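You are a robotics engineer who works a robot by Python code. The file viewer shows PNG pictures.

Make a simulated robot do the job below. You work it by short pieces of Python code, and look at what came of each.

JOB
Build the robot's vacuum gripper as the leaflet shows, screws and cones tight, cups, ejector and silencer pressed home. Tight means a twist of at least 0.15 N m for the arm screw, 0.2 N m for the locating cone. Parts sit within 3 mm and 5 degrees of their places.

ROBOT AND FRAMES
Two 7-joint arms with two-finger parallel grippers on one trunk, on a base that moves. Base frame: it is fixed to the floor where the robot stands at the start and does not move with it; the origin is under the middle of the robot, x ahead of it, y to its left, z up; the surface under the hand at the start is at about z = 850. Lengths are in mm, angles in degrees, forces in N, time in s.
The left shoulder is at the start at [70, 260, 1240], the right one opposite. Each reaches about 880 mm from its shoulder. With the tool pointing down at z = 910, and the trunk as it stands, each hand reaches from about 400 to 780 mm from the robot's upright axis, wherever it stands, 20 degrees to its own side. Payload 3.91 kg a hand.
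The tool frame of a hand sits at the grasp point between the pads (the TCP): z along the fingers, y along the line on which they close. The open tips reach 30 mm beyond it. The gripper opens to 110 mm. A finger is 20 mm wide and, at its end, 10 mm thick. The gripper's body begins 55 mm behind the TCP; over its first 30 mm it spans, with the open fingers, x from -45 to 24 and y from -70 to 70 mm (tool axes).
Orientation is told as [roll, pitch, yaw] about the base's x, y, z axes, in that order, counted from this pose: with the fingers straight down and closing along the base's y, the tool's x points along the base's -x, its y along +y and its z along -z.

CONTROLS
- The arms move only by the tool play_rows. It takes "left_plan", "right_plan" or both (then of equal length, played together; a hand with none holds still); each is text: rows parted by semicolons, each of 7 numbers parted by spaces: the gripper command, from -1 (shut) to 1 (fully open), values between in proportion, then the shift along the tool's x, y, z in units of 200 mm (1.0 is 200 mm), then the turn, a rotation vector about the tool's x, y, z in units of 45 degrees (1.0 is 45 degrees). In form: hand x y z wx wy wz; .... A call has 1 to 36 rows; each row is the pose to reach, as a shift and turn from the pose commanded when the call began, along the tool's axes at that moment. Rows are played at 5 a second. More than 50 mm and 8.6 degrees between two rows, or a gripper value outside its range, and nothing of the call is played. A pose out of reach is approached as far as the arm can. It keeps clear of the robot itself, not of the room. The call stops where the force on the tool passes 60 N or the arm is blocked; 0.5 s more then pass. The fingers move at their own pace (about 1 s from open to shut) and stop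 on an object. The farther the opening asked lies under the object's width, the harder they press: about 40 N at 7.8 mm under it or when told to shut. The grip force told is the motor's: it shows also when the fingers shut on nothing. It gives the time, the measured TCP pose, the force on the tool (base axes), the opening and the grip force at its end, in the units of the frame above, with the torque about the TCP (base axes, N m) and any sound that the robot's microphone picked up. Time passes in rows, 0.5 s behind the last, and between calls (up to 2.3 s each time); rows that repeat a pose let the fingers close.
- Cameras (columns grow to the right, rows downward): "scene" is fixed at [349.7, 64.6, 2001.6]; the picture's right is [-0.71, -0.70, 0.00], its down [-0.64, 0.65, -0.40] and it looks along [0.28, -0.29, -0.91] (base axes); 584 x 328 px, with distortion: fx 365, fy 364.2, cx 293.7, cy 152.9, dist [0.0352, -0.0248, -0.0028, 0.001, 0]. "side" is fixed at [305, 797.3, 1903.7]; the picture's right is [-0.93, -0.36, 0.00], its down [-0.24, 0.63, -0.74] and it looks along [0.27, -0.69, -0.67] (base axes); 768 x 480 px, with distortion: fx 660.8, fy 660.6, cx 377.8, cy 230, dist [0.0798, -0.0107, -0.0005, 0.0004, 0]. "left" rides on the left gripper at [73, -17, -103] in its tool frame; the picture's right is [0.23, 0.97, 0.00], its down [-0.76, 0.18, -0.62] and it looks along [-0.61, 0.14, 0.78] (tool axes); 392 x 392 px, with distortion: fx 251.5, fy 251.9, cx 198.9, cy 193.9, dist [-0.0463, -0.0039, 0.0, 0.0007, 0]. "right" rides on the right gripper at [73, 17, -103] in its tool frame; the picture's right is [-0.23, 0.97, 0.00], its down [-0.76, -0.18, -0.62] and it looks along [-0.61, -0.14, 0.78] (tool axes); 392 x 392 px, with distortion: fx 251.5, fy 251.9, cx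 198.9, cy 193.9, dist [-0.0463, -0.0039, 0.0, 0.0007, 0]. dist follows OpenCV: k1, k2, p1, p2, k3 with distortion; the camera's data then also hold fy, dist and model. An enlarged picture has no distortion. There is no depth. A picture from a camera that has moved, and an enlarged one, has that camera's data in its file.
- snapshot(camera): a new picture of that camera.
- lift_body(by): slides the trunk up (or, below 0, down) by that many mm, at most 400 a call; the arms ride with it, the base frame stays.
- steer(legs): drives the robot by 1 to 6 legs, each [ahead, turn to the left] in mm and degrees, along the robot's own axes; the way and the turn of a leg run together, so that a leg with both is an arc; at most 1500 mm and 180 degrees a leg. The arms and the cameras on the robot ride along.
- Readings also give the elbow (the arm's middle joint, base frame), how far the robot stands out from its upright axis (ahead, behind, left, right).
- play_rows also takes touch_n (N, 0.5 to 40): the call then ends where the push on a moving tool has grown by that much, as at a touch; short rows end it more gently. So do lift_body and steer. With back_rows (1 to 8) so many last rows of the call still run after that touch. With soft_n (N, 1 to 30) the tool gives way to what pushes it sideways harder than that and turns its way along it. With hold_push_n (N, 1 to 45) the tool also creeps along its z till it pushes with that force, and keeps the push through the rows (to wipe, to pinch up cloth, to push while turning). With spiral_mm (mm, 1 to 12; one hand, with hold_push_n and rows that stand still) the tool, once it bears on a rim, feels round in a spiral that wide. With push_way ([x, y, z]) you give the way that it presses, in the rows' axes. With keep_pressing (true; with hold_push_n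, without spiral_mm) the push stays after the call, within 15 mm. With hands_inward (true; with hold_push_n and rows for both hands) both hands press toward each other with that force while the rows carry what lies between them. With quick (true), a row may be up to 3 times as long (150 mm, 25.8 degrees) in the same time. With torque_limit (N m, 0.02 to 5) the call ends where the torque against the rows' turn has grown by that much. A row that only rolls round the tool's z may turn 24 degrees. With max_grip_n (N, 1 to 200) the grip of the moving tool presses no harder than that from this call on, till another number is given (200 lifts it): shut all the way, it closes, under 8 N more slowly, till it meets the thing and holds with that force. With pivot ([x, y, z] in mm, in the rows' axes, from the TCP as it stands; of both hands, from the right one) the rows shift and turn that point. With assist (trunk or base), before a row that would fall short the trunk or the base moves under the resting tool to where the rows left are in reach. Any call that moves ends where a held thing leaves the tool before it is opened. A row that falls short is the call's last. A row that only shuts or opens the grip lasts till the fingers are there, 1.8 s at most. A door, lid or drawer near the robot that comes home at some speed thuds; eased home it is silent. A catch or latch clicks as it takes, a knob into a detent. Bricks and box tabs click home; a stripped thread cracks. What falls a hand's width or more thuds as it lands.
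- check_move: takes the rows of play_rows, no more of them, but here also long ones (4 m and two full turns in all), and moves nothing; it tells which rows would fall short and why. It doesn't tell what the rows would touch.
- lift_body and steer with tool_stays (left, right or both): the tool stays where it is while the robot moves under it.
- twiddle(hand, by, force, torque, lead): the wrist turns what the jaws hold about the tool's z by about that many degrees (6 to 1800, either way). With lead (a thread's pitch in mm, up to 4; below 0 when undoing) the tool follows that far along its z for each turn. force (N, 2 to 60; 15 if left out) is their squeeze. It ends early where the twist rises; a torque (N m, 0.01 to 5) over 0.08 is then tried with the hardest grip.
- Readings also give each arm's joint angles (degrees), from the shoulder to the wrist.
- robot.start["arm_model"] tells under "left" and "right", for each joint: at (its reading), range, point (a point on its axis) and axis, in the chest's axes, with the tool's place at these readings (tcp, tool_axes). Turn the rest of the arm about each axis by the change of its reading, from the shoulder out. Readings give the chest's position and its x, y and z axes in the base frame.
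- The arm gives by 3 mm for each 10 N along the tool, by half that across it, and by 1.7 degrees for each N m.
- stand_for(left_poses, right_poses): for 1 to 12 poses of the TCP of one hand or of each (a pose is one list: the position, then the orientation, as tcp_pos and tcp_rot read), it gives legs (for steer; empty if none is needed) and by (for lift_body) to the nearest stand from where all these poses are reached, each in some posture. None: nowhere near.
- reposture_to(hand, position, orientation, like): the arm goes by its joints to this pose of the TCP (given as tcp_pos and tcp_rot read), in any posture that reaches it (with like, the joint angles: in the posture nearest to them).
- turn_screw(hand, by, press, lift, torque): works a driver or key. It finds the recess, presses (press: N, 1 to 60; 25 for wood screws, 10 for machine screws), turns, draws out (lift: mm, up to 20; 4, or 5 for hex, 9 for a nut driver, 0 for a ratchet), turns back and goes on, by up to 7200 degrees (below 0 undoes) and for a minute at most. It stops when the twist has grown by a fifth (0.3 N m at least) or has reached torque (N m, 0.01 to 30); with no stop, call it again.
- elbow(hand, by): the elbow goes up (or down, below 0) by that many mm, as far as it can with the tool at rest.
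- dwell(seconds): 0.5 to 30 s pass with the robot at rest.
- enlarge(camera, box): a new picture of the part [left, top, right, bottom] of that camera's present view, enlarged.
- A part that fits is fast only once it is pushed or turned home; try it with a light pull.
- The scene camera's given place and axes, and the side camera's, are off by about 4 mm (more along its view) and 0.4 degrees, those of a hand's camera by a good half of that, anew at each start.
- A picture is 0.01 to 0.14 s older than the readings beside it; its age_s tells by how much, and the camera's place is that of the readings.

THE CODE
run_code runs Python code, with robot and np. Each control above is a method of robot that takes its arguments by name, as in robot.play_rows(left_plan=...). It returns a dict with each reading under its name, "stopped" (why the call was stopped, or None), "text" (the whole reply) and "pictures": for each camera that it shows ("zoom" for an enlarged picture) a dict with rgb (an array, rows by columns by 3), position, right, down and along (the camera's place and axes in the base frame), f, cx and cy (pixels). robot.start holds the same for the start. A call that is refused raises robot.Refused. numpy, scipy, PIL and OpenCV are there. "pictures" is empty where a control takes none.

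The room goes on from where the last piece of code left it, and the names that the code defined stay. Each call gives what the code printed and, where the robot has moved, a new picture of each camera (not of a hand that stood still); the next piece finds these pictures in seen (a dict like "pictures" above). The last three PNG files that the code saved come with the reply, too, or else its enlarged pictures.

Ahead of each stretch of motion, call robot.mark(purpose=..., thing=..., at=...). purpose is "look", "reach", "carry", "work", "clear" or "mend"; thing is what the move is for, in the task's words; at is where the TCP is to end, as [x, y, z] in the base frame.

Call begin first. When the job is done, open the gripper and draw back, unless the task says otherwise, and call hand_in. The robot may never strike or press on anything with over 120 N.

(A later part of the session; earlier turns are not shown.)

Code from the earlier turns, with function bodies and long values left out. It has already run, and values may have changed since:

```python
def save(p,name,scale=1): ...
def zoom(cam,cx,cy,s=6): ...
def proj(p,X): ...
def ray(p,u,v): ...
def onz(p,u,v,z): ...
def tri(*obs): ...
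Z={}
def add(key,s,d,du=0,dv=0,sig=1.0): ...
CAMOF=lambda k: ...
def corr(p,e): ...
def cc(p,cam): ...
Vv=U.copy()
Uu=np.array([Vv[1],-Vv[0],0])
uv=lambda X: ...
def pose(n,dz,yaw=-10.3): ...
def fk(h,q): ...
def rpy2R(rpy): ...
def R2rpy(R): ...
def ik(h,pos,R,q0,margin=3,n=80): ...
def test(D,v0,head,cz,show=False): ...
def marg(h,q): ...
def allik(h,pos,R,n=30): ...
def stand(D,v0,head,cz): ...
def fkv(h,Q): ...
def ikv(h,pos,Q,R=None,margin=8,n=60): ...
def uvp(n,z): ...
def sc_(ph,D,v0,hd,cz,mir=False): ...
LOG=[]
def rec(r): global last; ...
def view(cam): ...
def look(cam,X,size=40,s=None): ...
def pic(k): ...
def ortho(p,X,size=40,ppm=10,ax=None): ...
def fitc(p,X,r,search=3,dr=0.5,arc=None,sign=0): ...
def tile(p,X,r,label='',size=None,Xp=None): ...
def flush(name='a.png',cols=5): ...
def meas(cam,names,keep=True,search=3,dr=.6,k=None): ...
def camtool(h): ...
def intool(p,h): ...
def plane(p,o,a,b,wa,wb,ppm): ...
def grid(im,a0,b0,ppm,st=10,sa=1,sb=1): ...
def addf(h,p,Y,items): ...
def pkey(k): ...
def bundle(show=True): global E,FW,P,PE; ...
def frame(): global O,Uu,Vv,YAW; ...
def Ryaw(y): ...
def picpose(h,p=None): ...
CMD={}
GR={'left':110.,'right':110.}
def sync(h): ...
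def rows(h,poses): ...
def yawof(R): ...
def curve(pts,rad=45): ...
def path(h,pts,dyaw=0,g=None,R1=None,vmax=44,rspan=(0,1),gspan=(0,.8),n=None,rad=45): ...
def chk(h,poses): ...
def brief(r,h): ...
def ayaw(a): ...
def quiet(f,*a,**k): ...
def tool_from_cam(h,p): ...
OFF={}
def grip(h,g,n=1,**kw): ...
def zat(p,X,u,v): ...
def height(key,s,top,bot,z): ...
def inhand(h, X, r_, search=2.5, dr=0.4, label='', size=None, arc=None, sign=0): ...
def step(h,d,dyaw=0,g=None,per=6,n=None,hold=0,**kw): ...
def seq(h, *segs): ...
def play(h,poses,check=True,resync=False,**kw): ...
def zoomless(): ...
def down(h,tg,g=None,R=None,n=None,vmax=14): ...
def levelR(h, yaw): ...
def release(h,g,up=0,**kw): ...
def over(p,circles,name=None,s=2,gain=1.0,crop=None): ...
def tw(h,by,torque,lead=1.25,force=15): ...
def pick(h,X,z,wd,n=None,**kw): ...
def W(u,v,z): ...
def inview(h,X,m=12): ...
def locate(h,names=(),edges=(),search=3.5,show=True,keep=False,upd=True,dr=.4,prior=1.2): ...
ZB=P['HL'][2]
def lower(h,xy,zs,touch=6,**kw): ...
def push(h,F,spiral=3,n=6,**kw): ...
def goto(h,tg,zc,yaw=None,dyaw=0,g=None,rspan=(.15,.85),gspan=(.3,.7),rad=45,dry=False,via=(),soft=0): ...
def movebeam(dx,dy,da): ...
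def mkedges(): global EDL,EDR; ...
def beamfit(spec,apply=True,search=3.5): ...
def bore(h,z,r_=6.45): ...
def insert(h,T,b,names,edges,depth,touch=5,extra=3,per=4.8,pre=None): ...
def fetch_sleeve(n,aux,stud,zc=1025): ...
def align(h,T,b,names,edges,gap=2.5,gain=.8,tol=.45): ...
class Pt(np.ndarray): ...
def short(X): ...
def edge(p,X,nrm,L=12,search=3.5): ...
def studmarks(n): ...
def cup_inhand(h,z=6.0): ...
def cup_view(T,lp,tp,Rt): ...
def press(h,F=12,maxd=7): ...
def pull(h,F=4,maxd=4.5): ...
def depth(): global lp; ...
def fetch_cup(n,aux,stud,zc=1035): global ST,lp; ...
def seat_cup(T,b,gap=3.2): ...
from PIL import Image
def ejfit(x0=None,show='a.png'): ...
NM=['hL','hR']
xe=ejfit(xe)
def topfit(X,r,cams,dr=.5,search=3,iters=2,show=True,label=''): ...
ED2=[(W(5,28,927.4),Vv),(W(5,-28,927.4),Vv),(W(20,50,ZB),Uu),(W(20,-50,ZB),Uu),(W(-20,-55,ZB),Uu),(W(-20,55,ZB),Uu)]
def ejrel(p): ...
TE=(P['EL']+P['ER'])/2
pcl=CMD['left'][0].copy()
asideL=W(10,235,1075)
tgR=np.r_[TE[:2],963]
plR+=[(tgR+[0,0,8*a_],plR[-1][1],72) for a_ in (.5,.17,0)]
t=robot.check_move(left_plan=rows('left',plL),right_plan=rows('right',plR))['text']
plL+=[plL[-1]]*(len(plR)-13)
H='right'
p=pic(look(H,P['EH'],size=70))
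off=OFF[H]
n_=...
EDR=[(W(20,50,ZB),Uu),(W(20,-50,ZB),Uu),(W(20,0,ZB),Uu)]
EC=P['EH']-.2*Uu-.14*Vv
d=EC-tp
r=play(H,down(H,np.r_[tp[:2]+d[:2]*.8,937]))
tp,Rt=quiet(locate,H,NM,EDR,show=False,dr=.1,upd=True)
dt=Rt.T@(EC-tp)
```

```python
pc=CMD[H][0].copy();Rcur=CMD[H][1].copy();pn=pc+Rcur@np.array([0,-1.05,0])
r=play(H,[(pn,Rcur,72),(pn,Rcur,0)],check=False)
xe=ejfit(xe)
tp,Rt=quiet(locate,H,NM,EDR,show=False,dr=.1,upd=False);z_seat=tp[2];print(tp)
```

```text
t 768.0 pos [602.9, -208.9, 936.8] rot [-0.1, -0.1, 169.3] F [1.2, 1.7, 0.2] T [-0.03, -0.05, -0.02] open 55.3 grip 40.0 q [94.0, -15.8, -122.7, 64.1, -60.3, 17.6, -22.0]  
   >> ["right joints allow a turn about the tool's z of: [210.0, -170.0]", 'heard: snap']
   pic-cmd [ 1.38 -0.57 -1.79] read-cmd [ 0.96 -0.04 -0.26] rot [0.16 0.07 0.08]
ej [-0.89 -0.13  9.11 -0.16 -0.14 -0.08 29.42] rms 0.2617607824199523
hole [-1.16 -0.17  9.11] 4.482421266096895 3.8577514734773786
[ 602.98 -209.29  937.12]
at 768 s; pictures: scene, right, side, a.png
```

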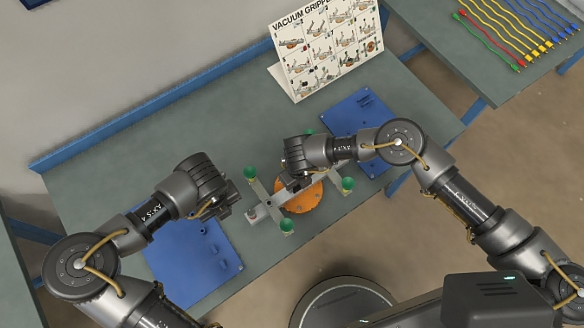

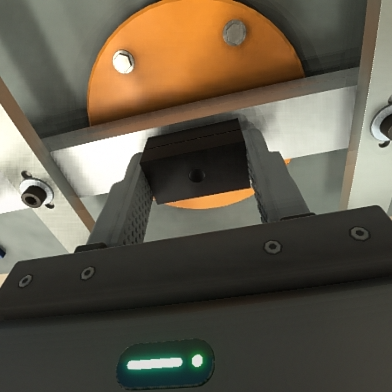

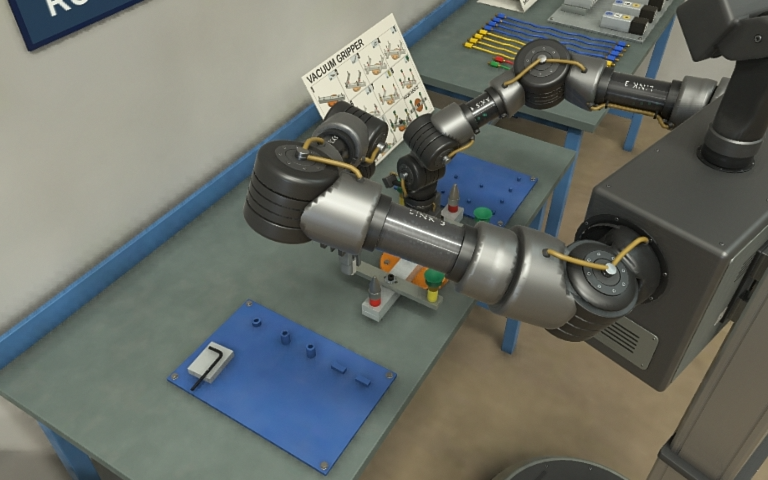

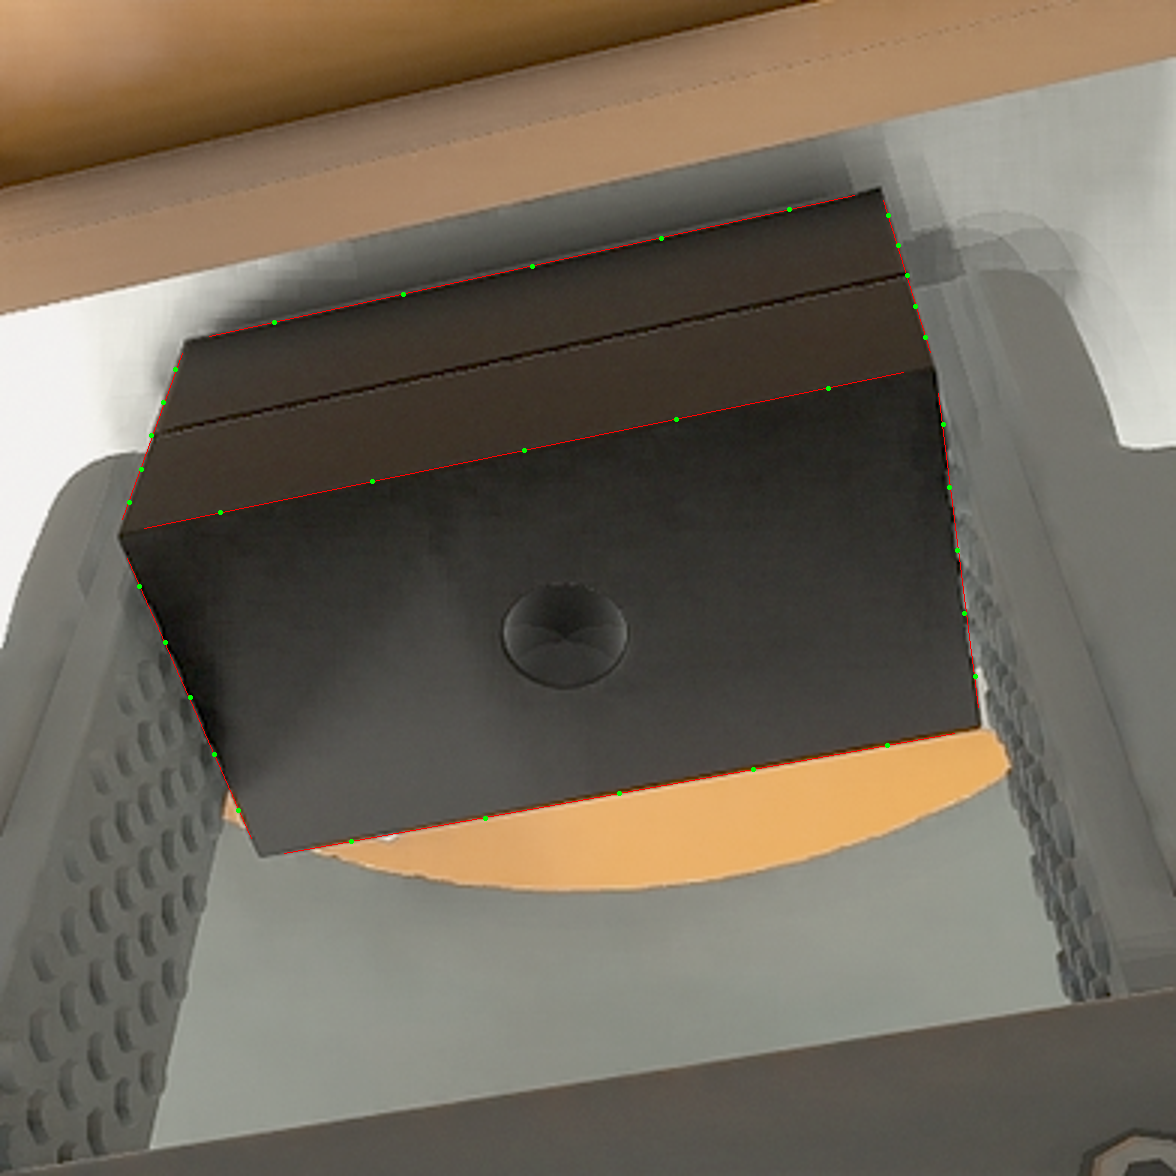

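```python
robot.mark(purpose='work',thing='ejector',at=[*TE[:2],937])
r=press(H,12,maxd=7)
tp,Rt=quiet(locate,H,NM,EDR,show=False,dr=.1,upd=False);print(tp)
def softpull(h,F=2.5,per=.5,n=8):
    p_,R_=CMD[h];return play(h,[(p_+[0,0,per*(i+1)],R_,GR[h]) for i in range(n)],touch_n=F,check=False)
r=softpull(H,3,.6,8)
tp,Rt=quiet(locate,H,NM,EDR,show=False,dr=.1,upd=False);print(tp)
xe=ejfit(xe,show='z.png')
```

```text
t 769.6 pos [602.9, -208.8, 936.8] rot [-0.1, -0.1, 169.3] F [-0.1, -0.6, 0.9] T [0.01, -0.01, 0.03] open 55.3 grip 40.3 q [93.9, -16.0, -122.7, 63.7, -60.5, 17.8, -22.2] STOP stopped in row 5 (right hand): the force on the tool changed by as much as was asked; the commanded pose now lies on the row's line, as far along as the tool got
   >> ["right joints allow a turn about the tool's z of: [210.0, -170.0]", "stopped in row 5 (right hand): the force on the tool changed by as much as was asked; the commanded pose now lies on the row's line, as far along as the tool got"]
   now [ 601.94 -208.86  936.03] pic [ 603.4  -209.45  935.27]
[ 602.93 -209.17  936.93]
t 770.9 pos [602.9, -208.8, 936.8] rot [-0.1, -0.1, 169.3] F [1.1, -2.2, 1.4] T [-0.02, 0.01, -0.02] open 55.3 grip 40.2 q [94.0, -15.9, -122.6, 64.0, -60.5, 17.6, -22.1] STOP stopped in row 4 (right hand): the force on the tool changed by as much as was asked; the commanded pose now lies on the row's line, as far along as the tool got
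   >> ["right joints allow a turn about the tool's z of: [210.0, -170.0]", "stopped in row 4 (right hand): the force on the tool changed by as much as was asked; the commanded pose now lies on the row's line, as far along as the tool got"]
   now [ 601.94 -208.86  936.03] pic [ 603.31 -209.38  935.25]
[ 602.91 -209.12  936.87]
ej [-0.86 -0.12  9.06 -0.22 -0.26 -0.11 29.53] rms 0.27365722132116443
hole [-1.14 -0.18  9.06] 4.482790162537168 4.068137103689992
at 771 s; pictures: scene, side, z.png
```

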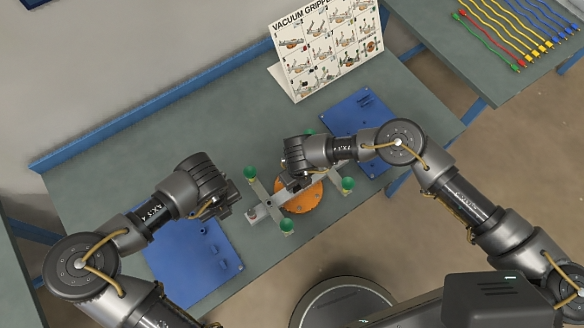

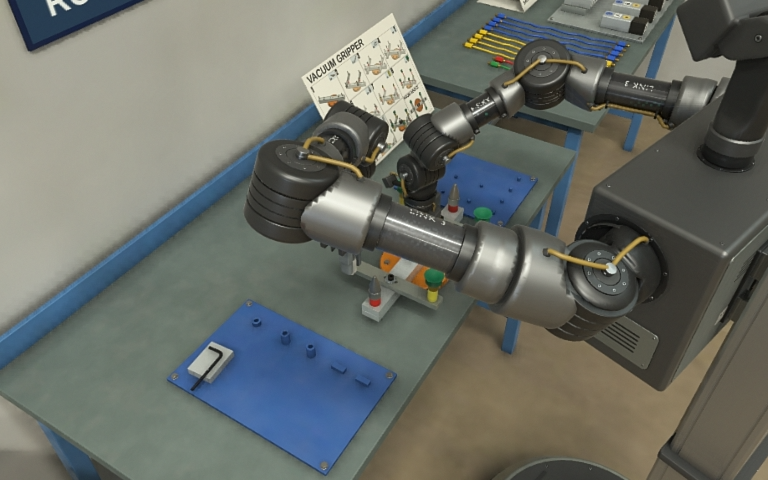

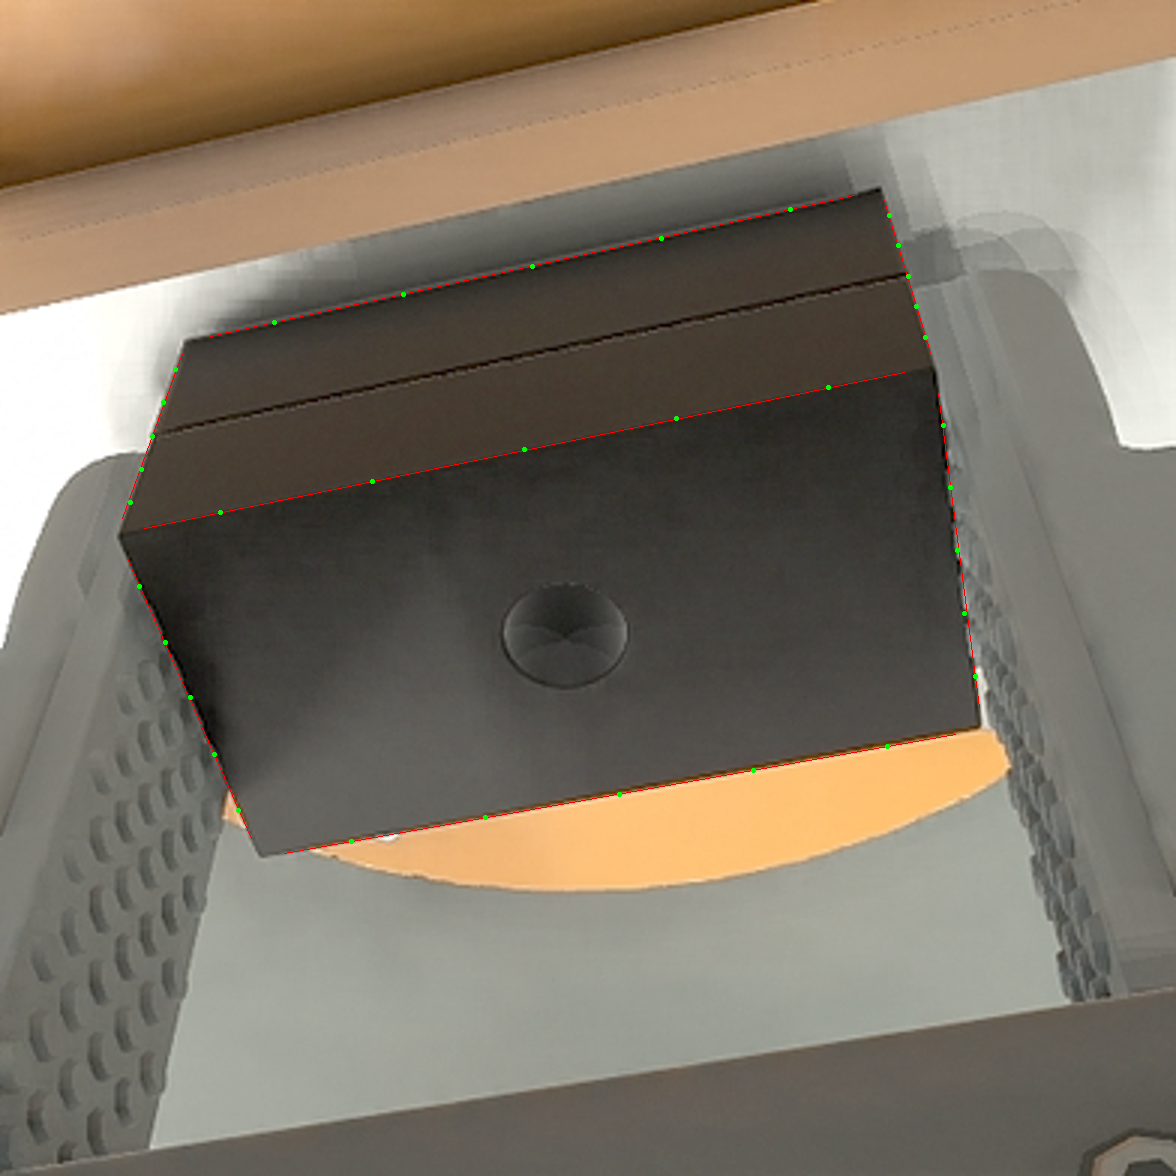

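```python
robot.mark(purpose='clear',thing='ejector',at=[470,-470,1090])
r=grip('right',72)
pcr=CMD['right'][0].copy()
plR=path('right',[np.r_[pcr[:2],1060],np.array([470,-470,1090.])],dyaw=-25,rspan=(.35,1),rad=50)
b=np.array([-.55,0,47.0]);T=P['EH'].copy()
tgL=T-Ryaw(169.4)@b+[0,0,9]
plL=path('left',[np.r_[tgL[:2],1068],tgL+[0,0,10]],R1=Ryaw(169.4),rad=45,n=14)
plL+=[(tgL+[0,0,10*a_],plL[-1][1],0) for a_ in (.55,.25,.07,0)]
plL=[(CMD['left'][0],CMD['left'][1],0)]*3+plL
plR+=[plR[-1]]*(len(plL)-len(plR))
sep=[round(float(np.linalg.norm((a_[0]-b_[0])[:2]))) for a_,b_ in zip(plL,plR)];print(sep)
t=robot.check_move(left_plan=rows('left',plL),right_plan=rows('right',plR))['text'];print(t)
assert min(sep)>205 and 'every row' in t
robot.mark(purpose='carry',thing='silencer',at=[*T[:2],965])
r=rec(robot.play_rows(left_plan=rows('left',plL),right_plan=rows('right',plR)));brief(r,'left');brief(r,'right')
assert not r['stopped']
CMD['left']=(plL[-1][0].copy(),plL[-1][1].copy());CMD['right']=(plR[-1][0].copy(),plR[-1][1].copy())
H='left'
beamfit({'scene':['hL'],'side':['hL','hR']},apply=False)
tp,Rt=locate(H,['hL','hR','EH'],ED2,dr=.1,upd=False);print(T-(tp+Rt@b))
Yb,rb=inhand(H,np.array([-.8,0,37.4]),9.0,dr=0.01,search=1.5,arc=(-65,65),label='bottom');flush('b.png')
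view('side');k=look('side',T+[0,0,-8],s=6);print(ejrel(pic(k)))
```

```text
t 771.5 pos [601.6, -205.4, 938.2] rot [-0.1, -0.1, 169.3] F [-0.2, 0.6, -0.1] T [0.01, -0.01, -0.04] open 72.6 grip 0.1 q [93.9, -16.0, -122.5, 64.2, -60.5, 17.5, -21.9]  
   >> ['left_mean force: [0.11, -0.34, 0.01]', 'right_mean force: [0.56, -0.89, 0.1]', "right joints allow a turn about the tool's z of: [210.0, -170.0]"]
   pic-cmd [ 0.18  1.16 -1.  ] read-cmd [-0.34  3.46  2.17] rot [0.05 0.08 0.23]
[236, 236, 236, 237, 254, 273, 286, 299, 312, 324, 328, 320, 302, 294, 294, 294, 294, 294, 294, 294, 294]
every row is in reach
t 775.7 pos [602.4, -211.2, 984.4] rot [0.3, -0.2, 169.0] F [0.3, 0.0, 0.3] T [0.0, 0.01, 0.0] open 16.4 grip 40.3 q [98.1, 4.7, -113.8, 85.6, -67.2, 9.9, 6.5]  
   >> ["left joints allow a turn about the tool's z of: [190.0, -170.0]", "right joints allow a turn about the tool's z of: [180.0, -170.0]"]
t 775.7 pos [470.7, -467.3, 1091.1] rot [0.2, 0.2, 144.4] F [-0.2, 0.3, 0.2] T [-0.02, 0.01, 0.01] open 72.6 grip 0.1 q [112.5, 28.4, -115.1, 101.6, -72.6, 16.2, -9.3]  
   >> ["left joints allow a turn about the tool's z of: [190.0, -170.0]", "right joints allow a turn about the tool's z of: [180.0, -170.0]"]
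  dropped side hR 5.3
beam moved [0.03 0.15] deg 0.00 res [-0.08 -0.11  0.08  0.11]
   hL d [1.71 0.72] r 6.52 s 11.1 
   hR d [1.31 0.82] r 6.40 s 7.1 
   EH d [1.64 0.8 ] r 4.31 s 6.1 
   edge [  5.  28. 927.] d 1.00 s 295
   edge [  5. -28. 927.] d 1.12 s 180
   edge [ 20.  50. 897.] d 1.28 s 260
   edge [ 20. -50. 897.] d 1.16 s 105
   edge [-20. -55. 897.] d 1.24 s 96
   edge [-20.  55. 897.] d 1.32 s 164
   tool [ 602.26 -209.81  985.23] cmd [ 602.59 -207.95  983.4 ] corr [-1.44 -0.79  0.07] res [ 0.25 -0.03 -0.17 -0.01  0.17  0.01 -0.04  0.06 -0.   -0.12 -0.06  0.02]
[  0.55   1.93 -10.83]
   inhand bottom [-0.55 -0.01 37.4 ] r 9.01 s 14.9
['ej near bot a -0.04(47)', 'ej near bot b -0.16(43)', 'ej left bot -0.20(50)', 'ej far top -0.32(36)', 'ej right top -0.24(59)', 'beam near L 0.12(22)', 'beam near R 0.16(25)', 'beam far L -0.04(42)', 'hL [-0.01  0.38] 7.9']
at 776 s; pictures: scene, right, left, side, b.png
```

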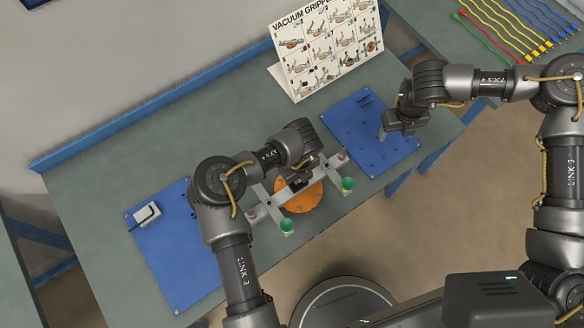

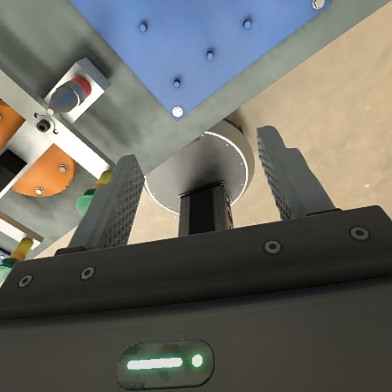

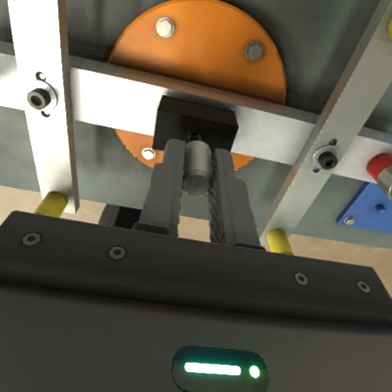

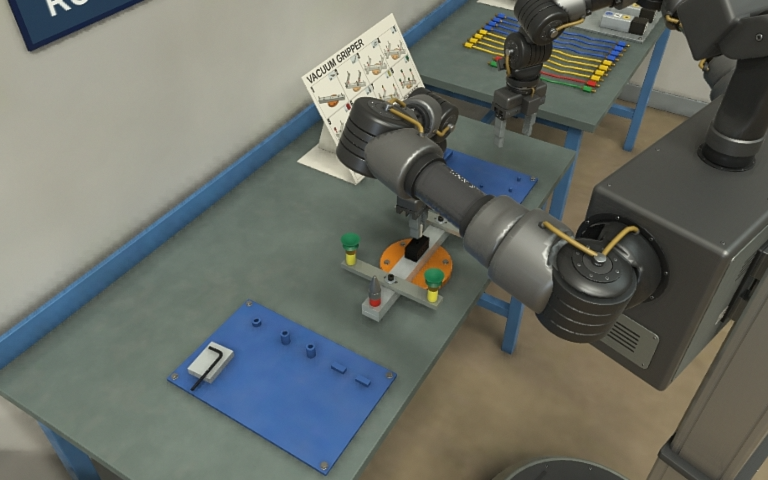

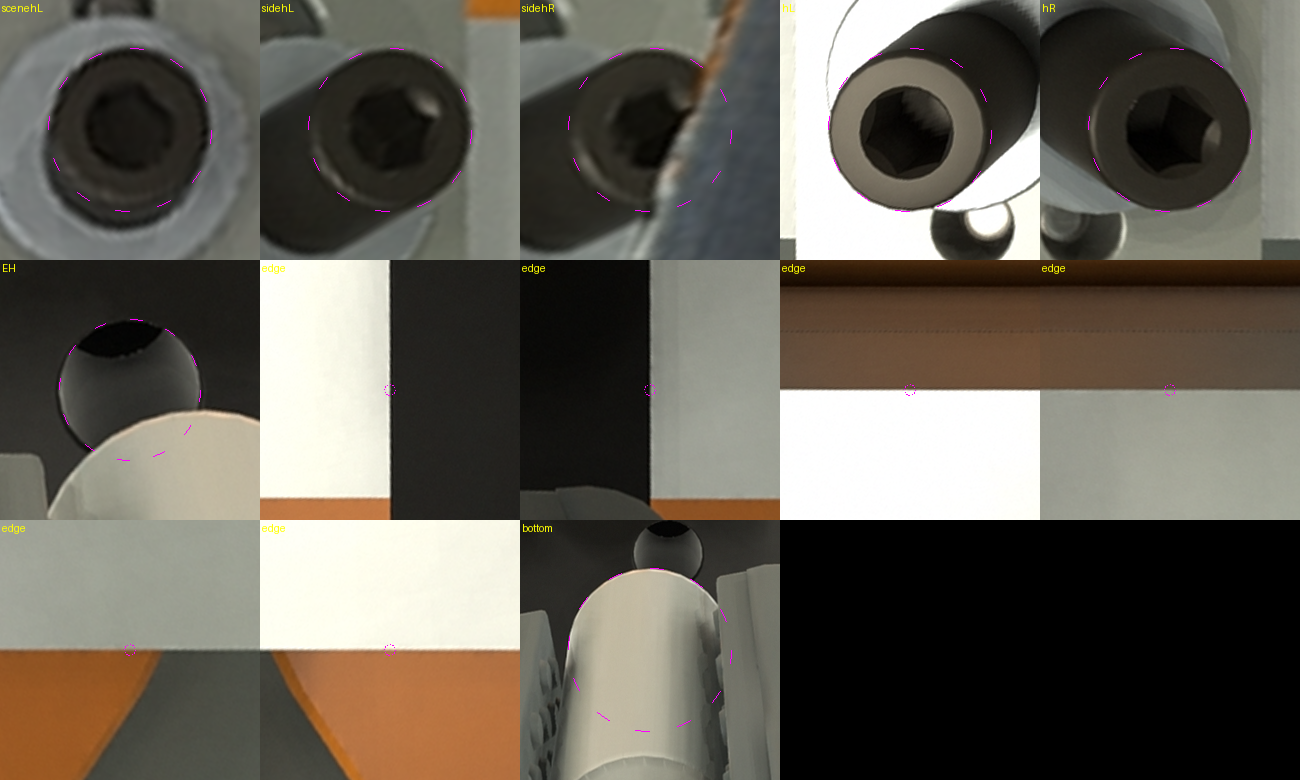

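```python
pre=align(H,T+[.1,0,0],b,NM,ED2,gap=2.8,gain=.8)
print(pre[2])
```

```text
offset [  0.63   1.92 -10.83]
t 776.6 pos [601.5, -208.7, 978.2] rot [0.4, -0.2, 168.9] F [1.0, -0.4, 0.3] T [-0.04, 0.01, -0.01] open 16.4 grip 39.9 q [98.2, 4.5, -115.6, 85.9, -65.3, 10.0, 6.9]  
   >> ["left joints allow a turn about the tool's z of: [190.0, -170.0]"]
   pic-cmd [-0.47  0.74  1.68] read-cmd [-1.2  -0.14  1.  ] rot [-0.24  0.43 -0.45]
  offset [ 0.24  0.16 -3.74]
[ 0.24  0.16 -3.74]
at 777 s; pictures: scene, left, side, 1567_zoom.png, 1568_zoom.png, 1569_zoom.png
```

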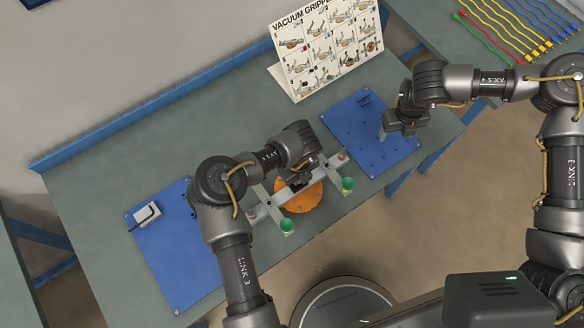

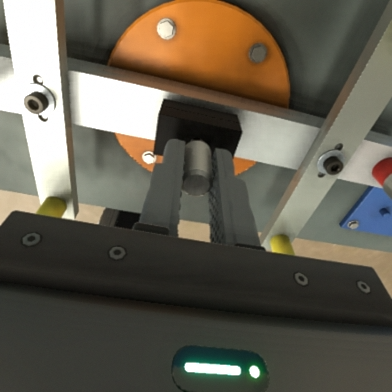

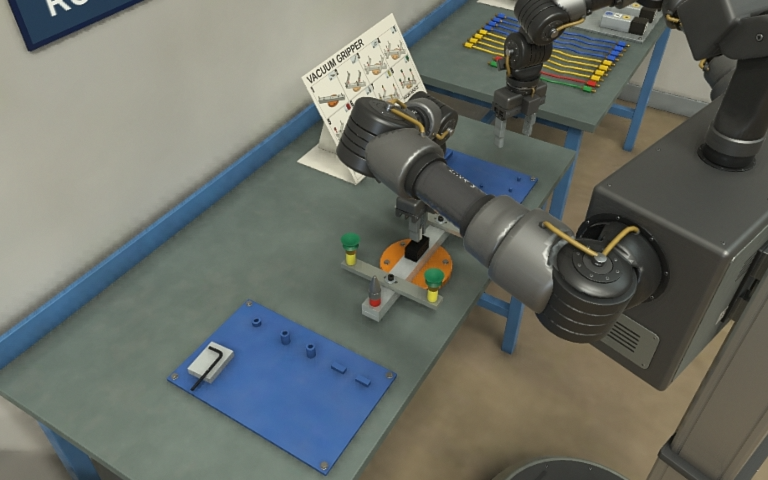

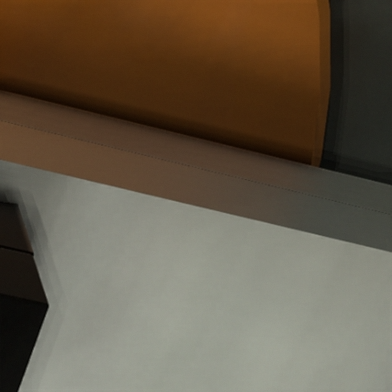

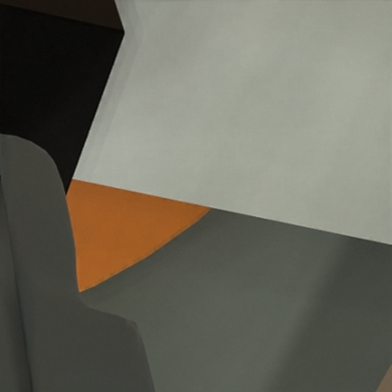

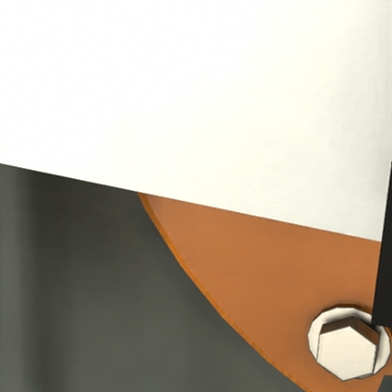

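```python
robot.mark(purpose='work',thing='silencer',at=[*T[:2],964.7])
d=pre[2];z0=CMD[H][0][2]
r=lower(H,CMD[H][0]+d*.8,[z0-1,z0-2.6,z0-5,z0-8.5,z0-12,z0-14.5,z0-16.5,z0-18.3,z0-20],touch=8)
tp,Rt=quiet(locate,H,NM,ED2,show=False,dr=.1,upd=False);print(T-(tp+Rt@b))
view('side');k=look('side',T+[0,0,-8],s=6);print(ejrel(pic(k)))
```

```text
t 779.0 pos [603.2, -207.7, 964.7] rot [0.2, -0.1, 169.0] F [0.2, -0.8, 0.0] T [0.11, -0.04, 0.02] open 16.4 grip 40.1 q [96.7, 4.2, -116.2, 85.0, -64.8, 8.9, 6.5] STOP stopped in row 9 (left hand): the force on the tool changed by as much as was asked; the commanded pose now lies on the row's line, as far along as the tool got
   >> ["left joints allow a turn about the tool's z of: [190.0, -170.0]", 'heard: snap', "stopped in row 9 (left hand): the force on the tool changed by as much as was asked; the commanded pose now lies on the row's line, as far along as the tool got"]
   now [ 602.99 -207.79  964.03] pic [ 601.55 -208.84  963.35]
[0.15 0.07 9.84]
['ej near bot a -0.04(48)', 'ej near bot b -0.16(41)', 'ej left bot -0.20(50)', 'ej far top -0.32(36)', 'ej right top -0.24(59)', 'beam near L 0.08(22)', 'beam near R 0.16(25)', 'beam far L -0.04(45)', 'hL [-0.02  0.39] 7.9']
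at 779 s; pictures: scene, left, side, 1581_zoom.png, 1582_zoom.png, 1584_zoom.png
```

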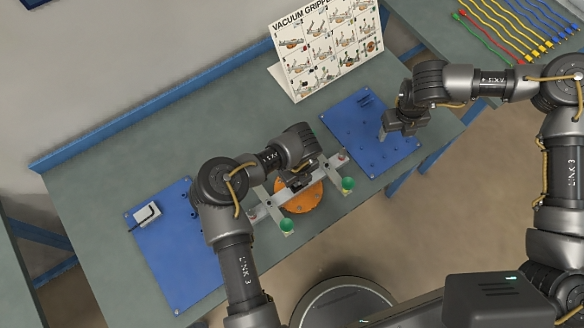

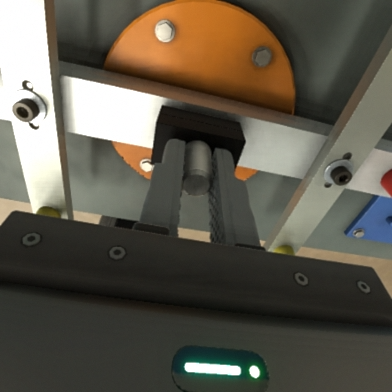

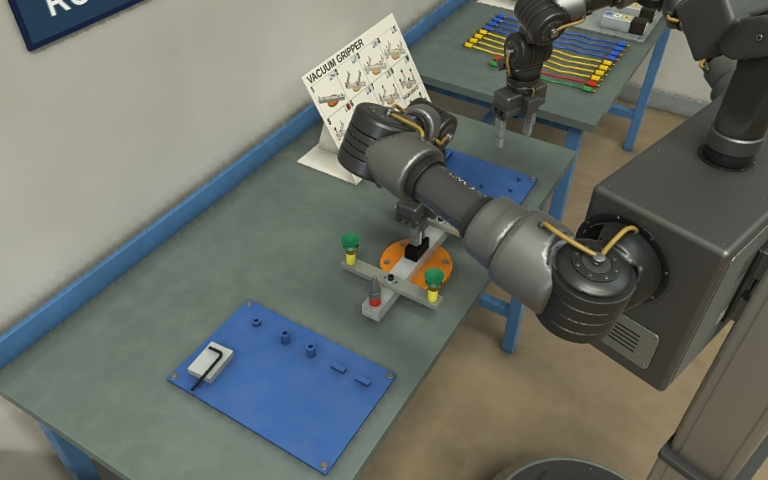

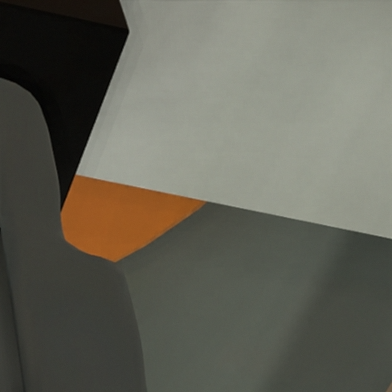

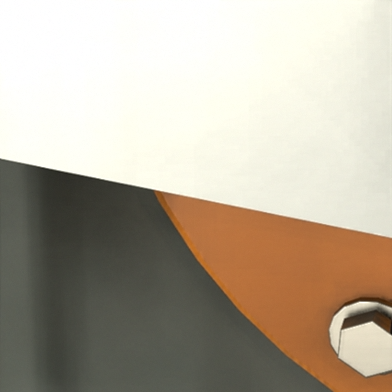

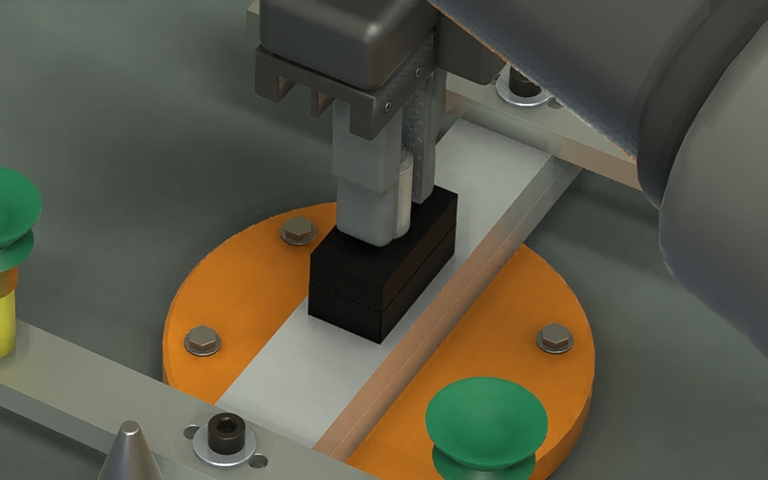

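```python
r=softpull(H,2,.3,8)
tp,Rt=quiet(locate,H,NM,ED2,show=False,dr=.1,upd=False);print(T-(tp+Rt@b))
view('side');k=look('side',T+[0,0,-8],s=6);print(ejrel(pic(k)))
```

```text
t 780.0 pos [603.2, -207.7, 964.7] rot [0.2, -0.1, 169.0] F [-1.0, 0.3, 0.6] T [0.09, -0.08, 0.01] open 16.4 grip 40.3 q [96.7, 4.2, -116.1, 85.0, -64.8, 8.9, 6.4] STOP stopped in row 3 (left hand): the force on the tool changed by as much as was asked; the commanded pose now lies on the row's line, as far along as the tool got
   >> ["left joints allow a turn about the tool's z of: [190.0, -170.0]", "stopped in row 3 (left hand): the force on the tool changed by as much as was asked; the commanded pose now lies on the row's line, as far along as the tool got"]
   now [ 602.99 -207.79  964.  ] pic [ 601.59 -208.86  963.29]
[0.14 0.07 9.79]
['ej near bot a -0.04(48)', 'ej near bot b -0.16(41)', 'ej left bot -0.20(50)', 'ej far top -0.32(36)', 'ej right top -0.24(59)', 'beam near L 0.08(22)', 'beam near R 0.16(25)', 'beam far L -0.04(45)', 'hL [-0.01  0.38] 8.0']
at 780 s; pictures: scene, side, 1595_zoom.png, 1596_zoom.png, 1598_zoom.png
```

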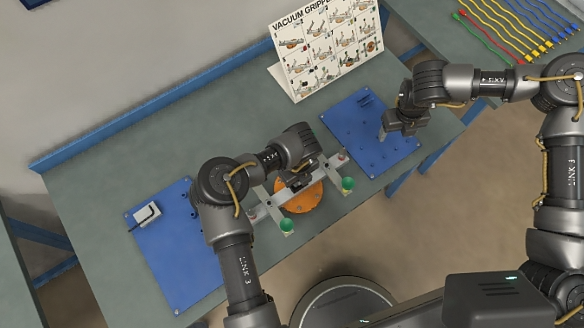

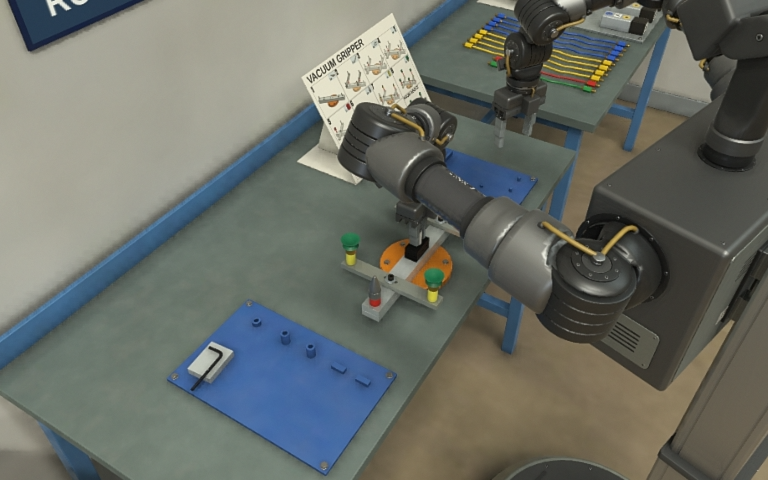

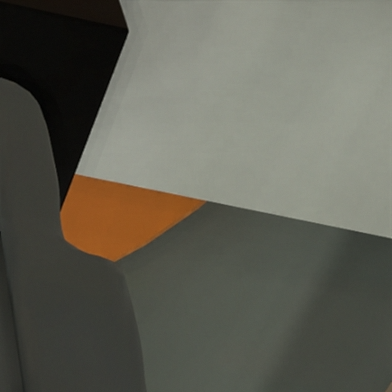

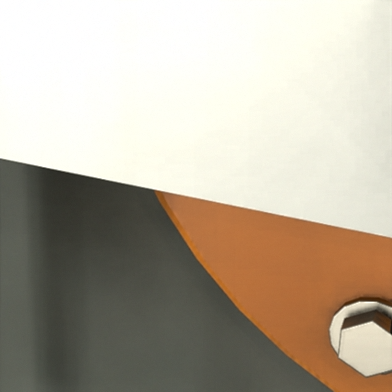

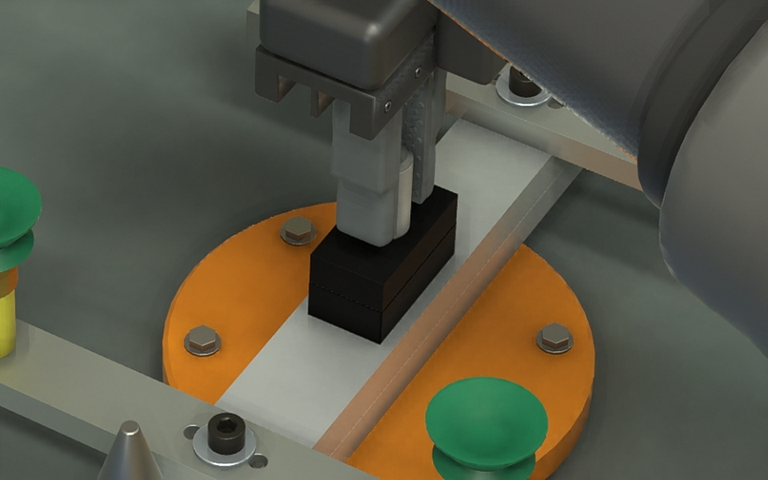

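```python
parkL=np.array([610,120,1100.])
robot.mark(purpose='clear',thing='silencer',at=parkL.tolist())
r=grip('left',46)
pcl=CMD['left'][0].copy()
r=play('left',path('left',[np.r_[pcl[:2],1075],parkL],g=80,gspan=(.3,.8),dyaw=-20,rspan=(.4,1),rad=45))
print(r['text'][-200:])
for c in ['scene','side','left','right']: view(c)
Image.fromarray(Z[look('scene',W(0,0,920),size=330)]['rgb']).resize((1168,656),Image.BICUBIC).save('a.png')
```

```text
t 780.7 pos [601.9, -207.5, 964.3] rot [0.2, -0.1, 169.0] F [-0.9, 0.5, -0.7] T [-0.02, -0.03, 0.02] open 45.7 grip 0.1 q [96.7, 4.2, -116.1, 85.2, -64.9, 8.8, 6.6]  
   >> ['left_mean force: [-0.1, -0.4, 0.04]', 'right_mean force: [0.37, -0.16, -0.03]', "left joints allow a turn about the tool's z of: [190.0, -170.0]"]
   pic-cmd [-1.39  0.    0.83] read-cmd [-1.09  0.29  0.3 ] rot [-0.15  0.17 -0.35]
t 784.0 pos [611.7, 118.1, 1099.7] rot [0.2, 0.0, 149.3] F [0.0, 0.1, 0.5] T [0.01, -0.01, 0.05] open 79.7 grip 0.0 q [124.3, 55.0, -121.7, 131.3, -75.4, 12.6, -22.0]  
   >> ["left joints allow a turn about the tool's z of: [150.0, -190.0]"]
   pic-cmd [ 1.18 -0.63 -1.66] read-cmd [ 1.7 -1.9 -0.3] rot [-0.09  0.22 -0.16]
 y, heading: [93.2, -24.1, -26.0]
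stands out: [631.0, 284.0, 631.0, 491.0]
chest position: [94.4, -26.0, 1294.0]
chest axes: [[0.8969, -0.4422, -0.0003], [0.4422, 0.8969, 0.0], [0.0003, -0.0001, 1.0]]
at 784 s; pictures: scene, left, side, a.png
```

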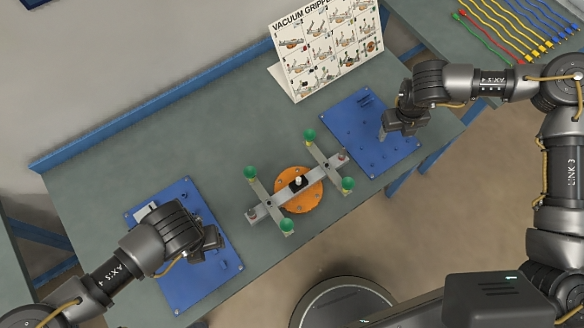

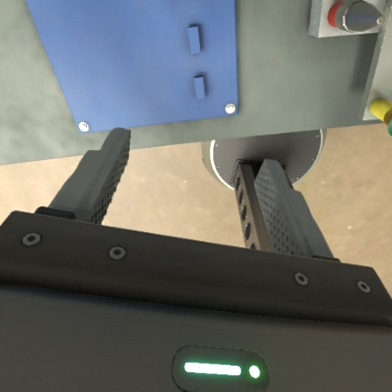

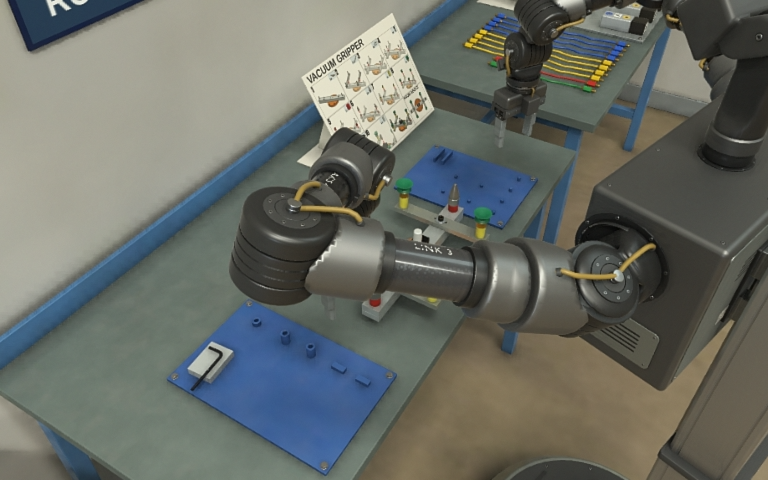

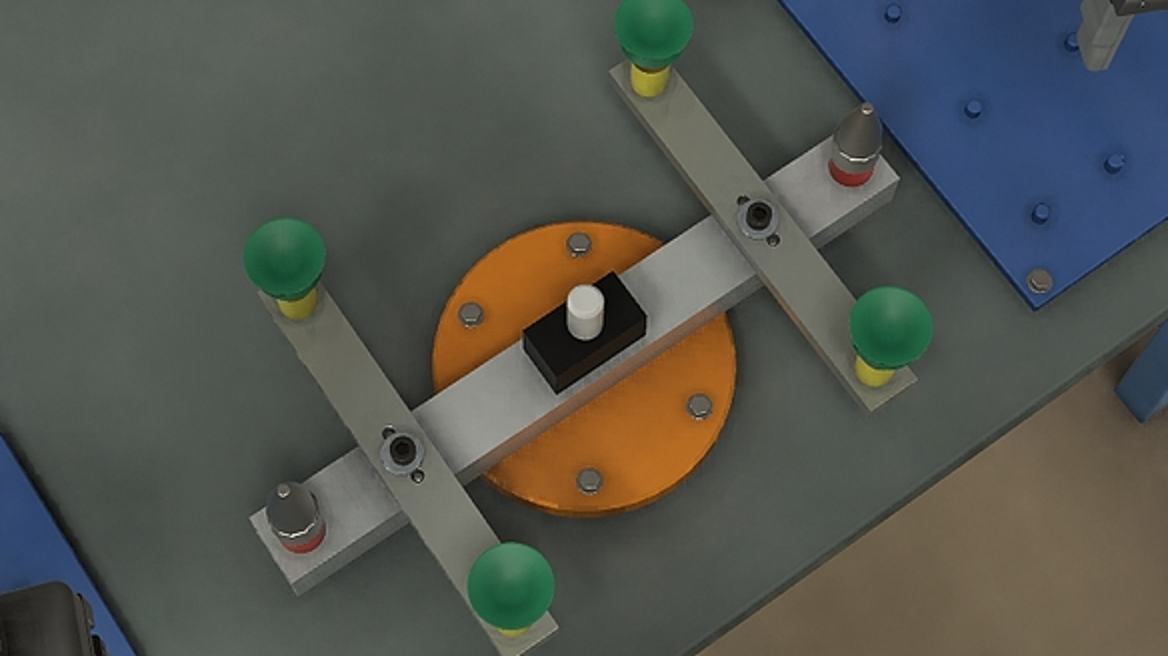

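```python
X,rs=topfit(np.r_[T[:2],959.2],9,['scene','side'],dr=.1,label='sil');print('sil ring',uv(X),rs,'(on its holder: 901.1 over a seat at 869.4)')
for n in ['aRfs','aRns']:
    X,rs=topfit(np.r_[P[n][:2],975.3],20,['scene','side'],dr=.3,label=n);print(n,uv(X),rs)
for n in ['aLfs','aLns']:
    X0=np.r_[P[n][:2],975.4];X,rr,s_=fitc(pic(look('scene',X0,s=6)),X0,20,2,.3);print(n,uv(X),round(rr,2))
X,rs=topfit(P['hR'],6.48,['scene','side'],dr=.1,label='hR');print('hR',uv(X),rs)
X,rr,s_=fitc(pic(look('scene',P['hL'],s=6)),P['hL'],6.48,2,.1);print('hL',uv(X))
p=pic(look('scene',T,s=6))
for X_,n_ in [(W(-15,0,ZB),-Uu),(W(15,15,927.4),Uu),(W(0,28,ZB),Vv),(W(-8,-28,927.4),-Vv),(W(-20,50,ZB),-Uu),(W(20,50,ZB),Uu)]: print(uv(X_).round(),np.round(edge(p,X_,n_,L=8,search=1.5),2))
flush('b.png')
z=zoom('scene',352,55,6);Image.fromarray(z['rgb']).resize((1168,656),Image.BICUBIC).save('a.png')
```

```text
sil ring [  0.09  -0.09 959.37] [(np.float64(8.98), np.float64(10.5)), (np.float64(9.07), np.float64(9.1))] (on its holder: 901.1 over a seat at 869.4)
aRfs [  98.01 -110.63  975.47] [(np.float64(20.04), np.float64(4.9)), (np.float64(19.96), np.float64(5.6))]
aRns [ -97.91 -110.09  975.46] [(np.float64(19.9), np.float64(5.1)), (np.float64(20.02), np.float64(5.6))]
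aLfs [ 98.19 110.33 975.4 ] 19.99
aLns [-97.65 110.07 975.4 ] 19.96
hR [  -0.02 -110.17  919.11] [(np.float64(6.54), np.float64(7.9)), (np.float64(6.53), np.float64(7.8))]
hL [ -0.02 110.02 919.63]
[-15.   0. 897.] [-0.2  42.07]
[ 15.  15. 927.] [-0.08 33.21]
[  0.  28. 897.] [-0.12 38.8 ]
[ -8. -28. 927.] [-0.04 43.48]
[-20.  50. 897.] [-0.16 21.9 ]
[ 20.  50. 897.] [ 0.16 44.99]
at 784 s; pictures: b.png, a.png
```

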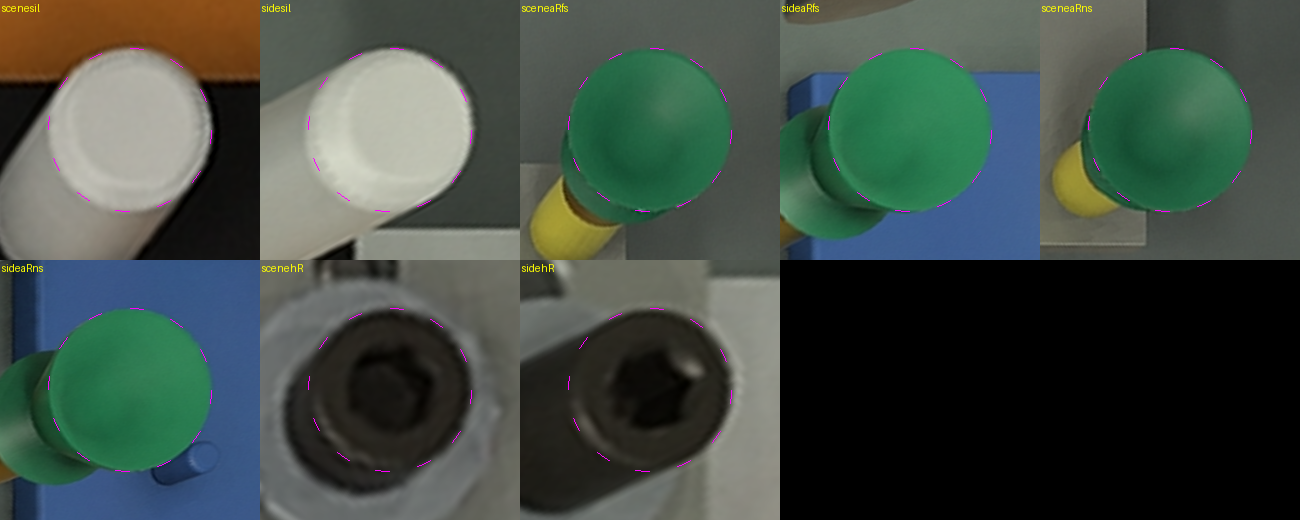

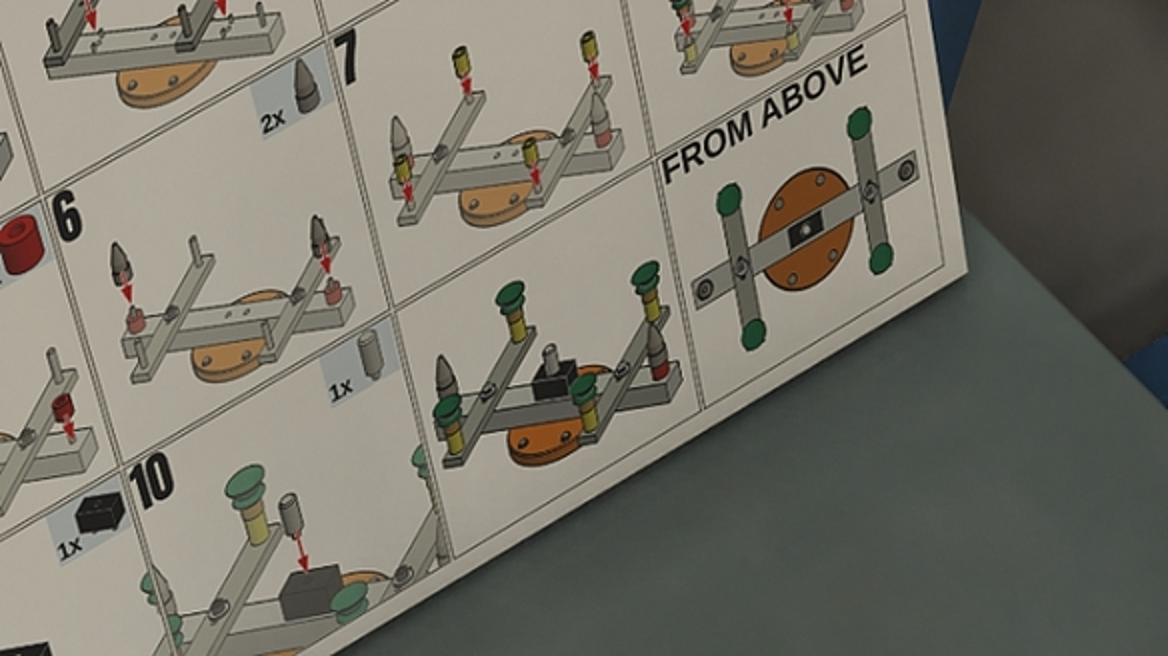

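```python
for L_ in LOG:
    ls=[l for l in L_['text'].split('\n') if l.startswith('heard') or 'twist' in l or 'rolled' in l]
    if ls: print(L_.get('time_s'),L_.get('left_tcp_pos'),L_.get('right_tcp_pos'),[l[:330] for l in ls])
```

```text
134.6 [583.8, -316.8, 946.4] [217.6, -646.1, 1228.4] ['fingers rolled: 1250.0']
176.1 [584.0, -317.4, 945.6] [217.6, -646.1, 1228.3] ['fingers rolled: 390.0', 'stopped: the twist at the wrist rose to the torque asked for']
251.8 [620.9, -101.1, 944.8] [217.7, -646.0, 1228.3] ['fingers rolled: 1240.0']
299.8 [622.8, -100.8, 942.5] [217.7, -645.9, 1228.4] ['fingers rolled: 449.0']
428.6 [715.5, 315.4, 1085.3] [634.7, -38.5, 955.8] ['fingers rolled: 1060.0']
475.4 [715.5, 315.4, 1085.4] [635.8, -39.5, 953.7] ['fingers rolled: 425.0', 'stopped: the twist at the wrist rose to the torque asked for']
551.7 [715.5, 315.2, 1085.4] [568.1, -377.9, 950.6] ['fingers rolled: 1070.0']
598.3 [715.5, 315.2, 1085.5] [569.1, -376.9, 949.3] ['fingers rolled: 467.0', 'stopped: the twist at the wrist rose to the torque asked for']
671.0 [715.6, 315.0, 1085.4] [721.1, -120.3, 982.5] ['heard: snap']
687.0 [715.6, 315.0, 1085.4] [676.9, -334.5, 982.1] ['heard: snap']
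702.7 [715.6, 315.8, 1085.1] [527.2, -82.1, 983.3] ['heard: snap']
720.2 [715.3, 315.3, 1085.5] [486.7, -299.0, 981.1] ['heard: snap']
737.2 [715.5, 315.3, 1085.4] [601.3, -209.6, 937.0] ['heard: snap']
757.6 [601.5, -208.3, 965.2] [370.9, -554.3, 1095.6] ['heard: snap']
760.4 [602.5, -208.9, 965.7] [370.9, -554.3, 1095.8] ['heard: pop']
761.5 [603.3, -209.1, 974.4] [371.1, -554.5, 1095.6] ['heard: pop']
768.0 [656.5, 19.9, 1075.8] [602.9, -208.9, 936.8] ['heard: snap']
779.0 [603.2, -207.7, 964.7] [470.3, -467.4, 1091.1] ['heard: snap']
at 784 s; pictures: none, as the robot has not moved
```

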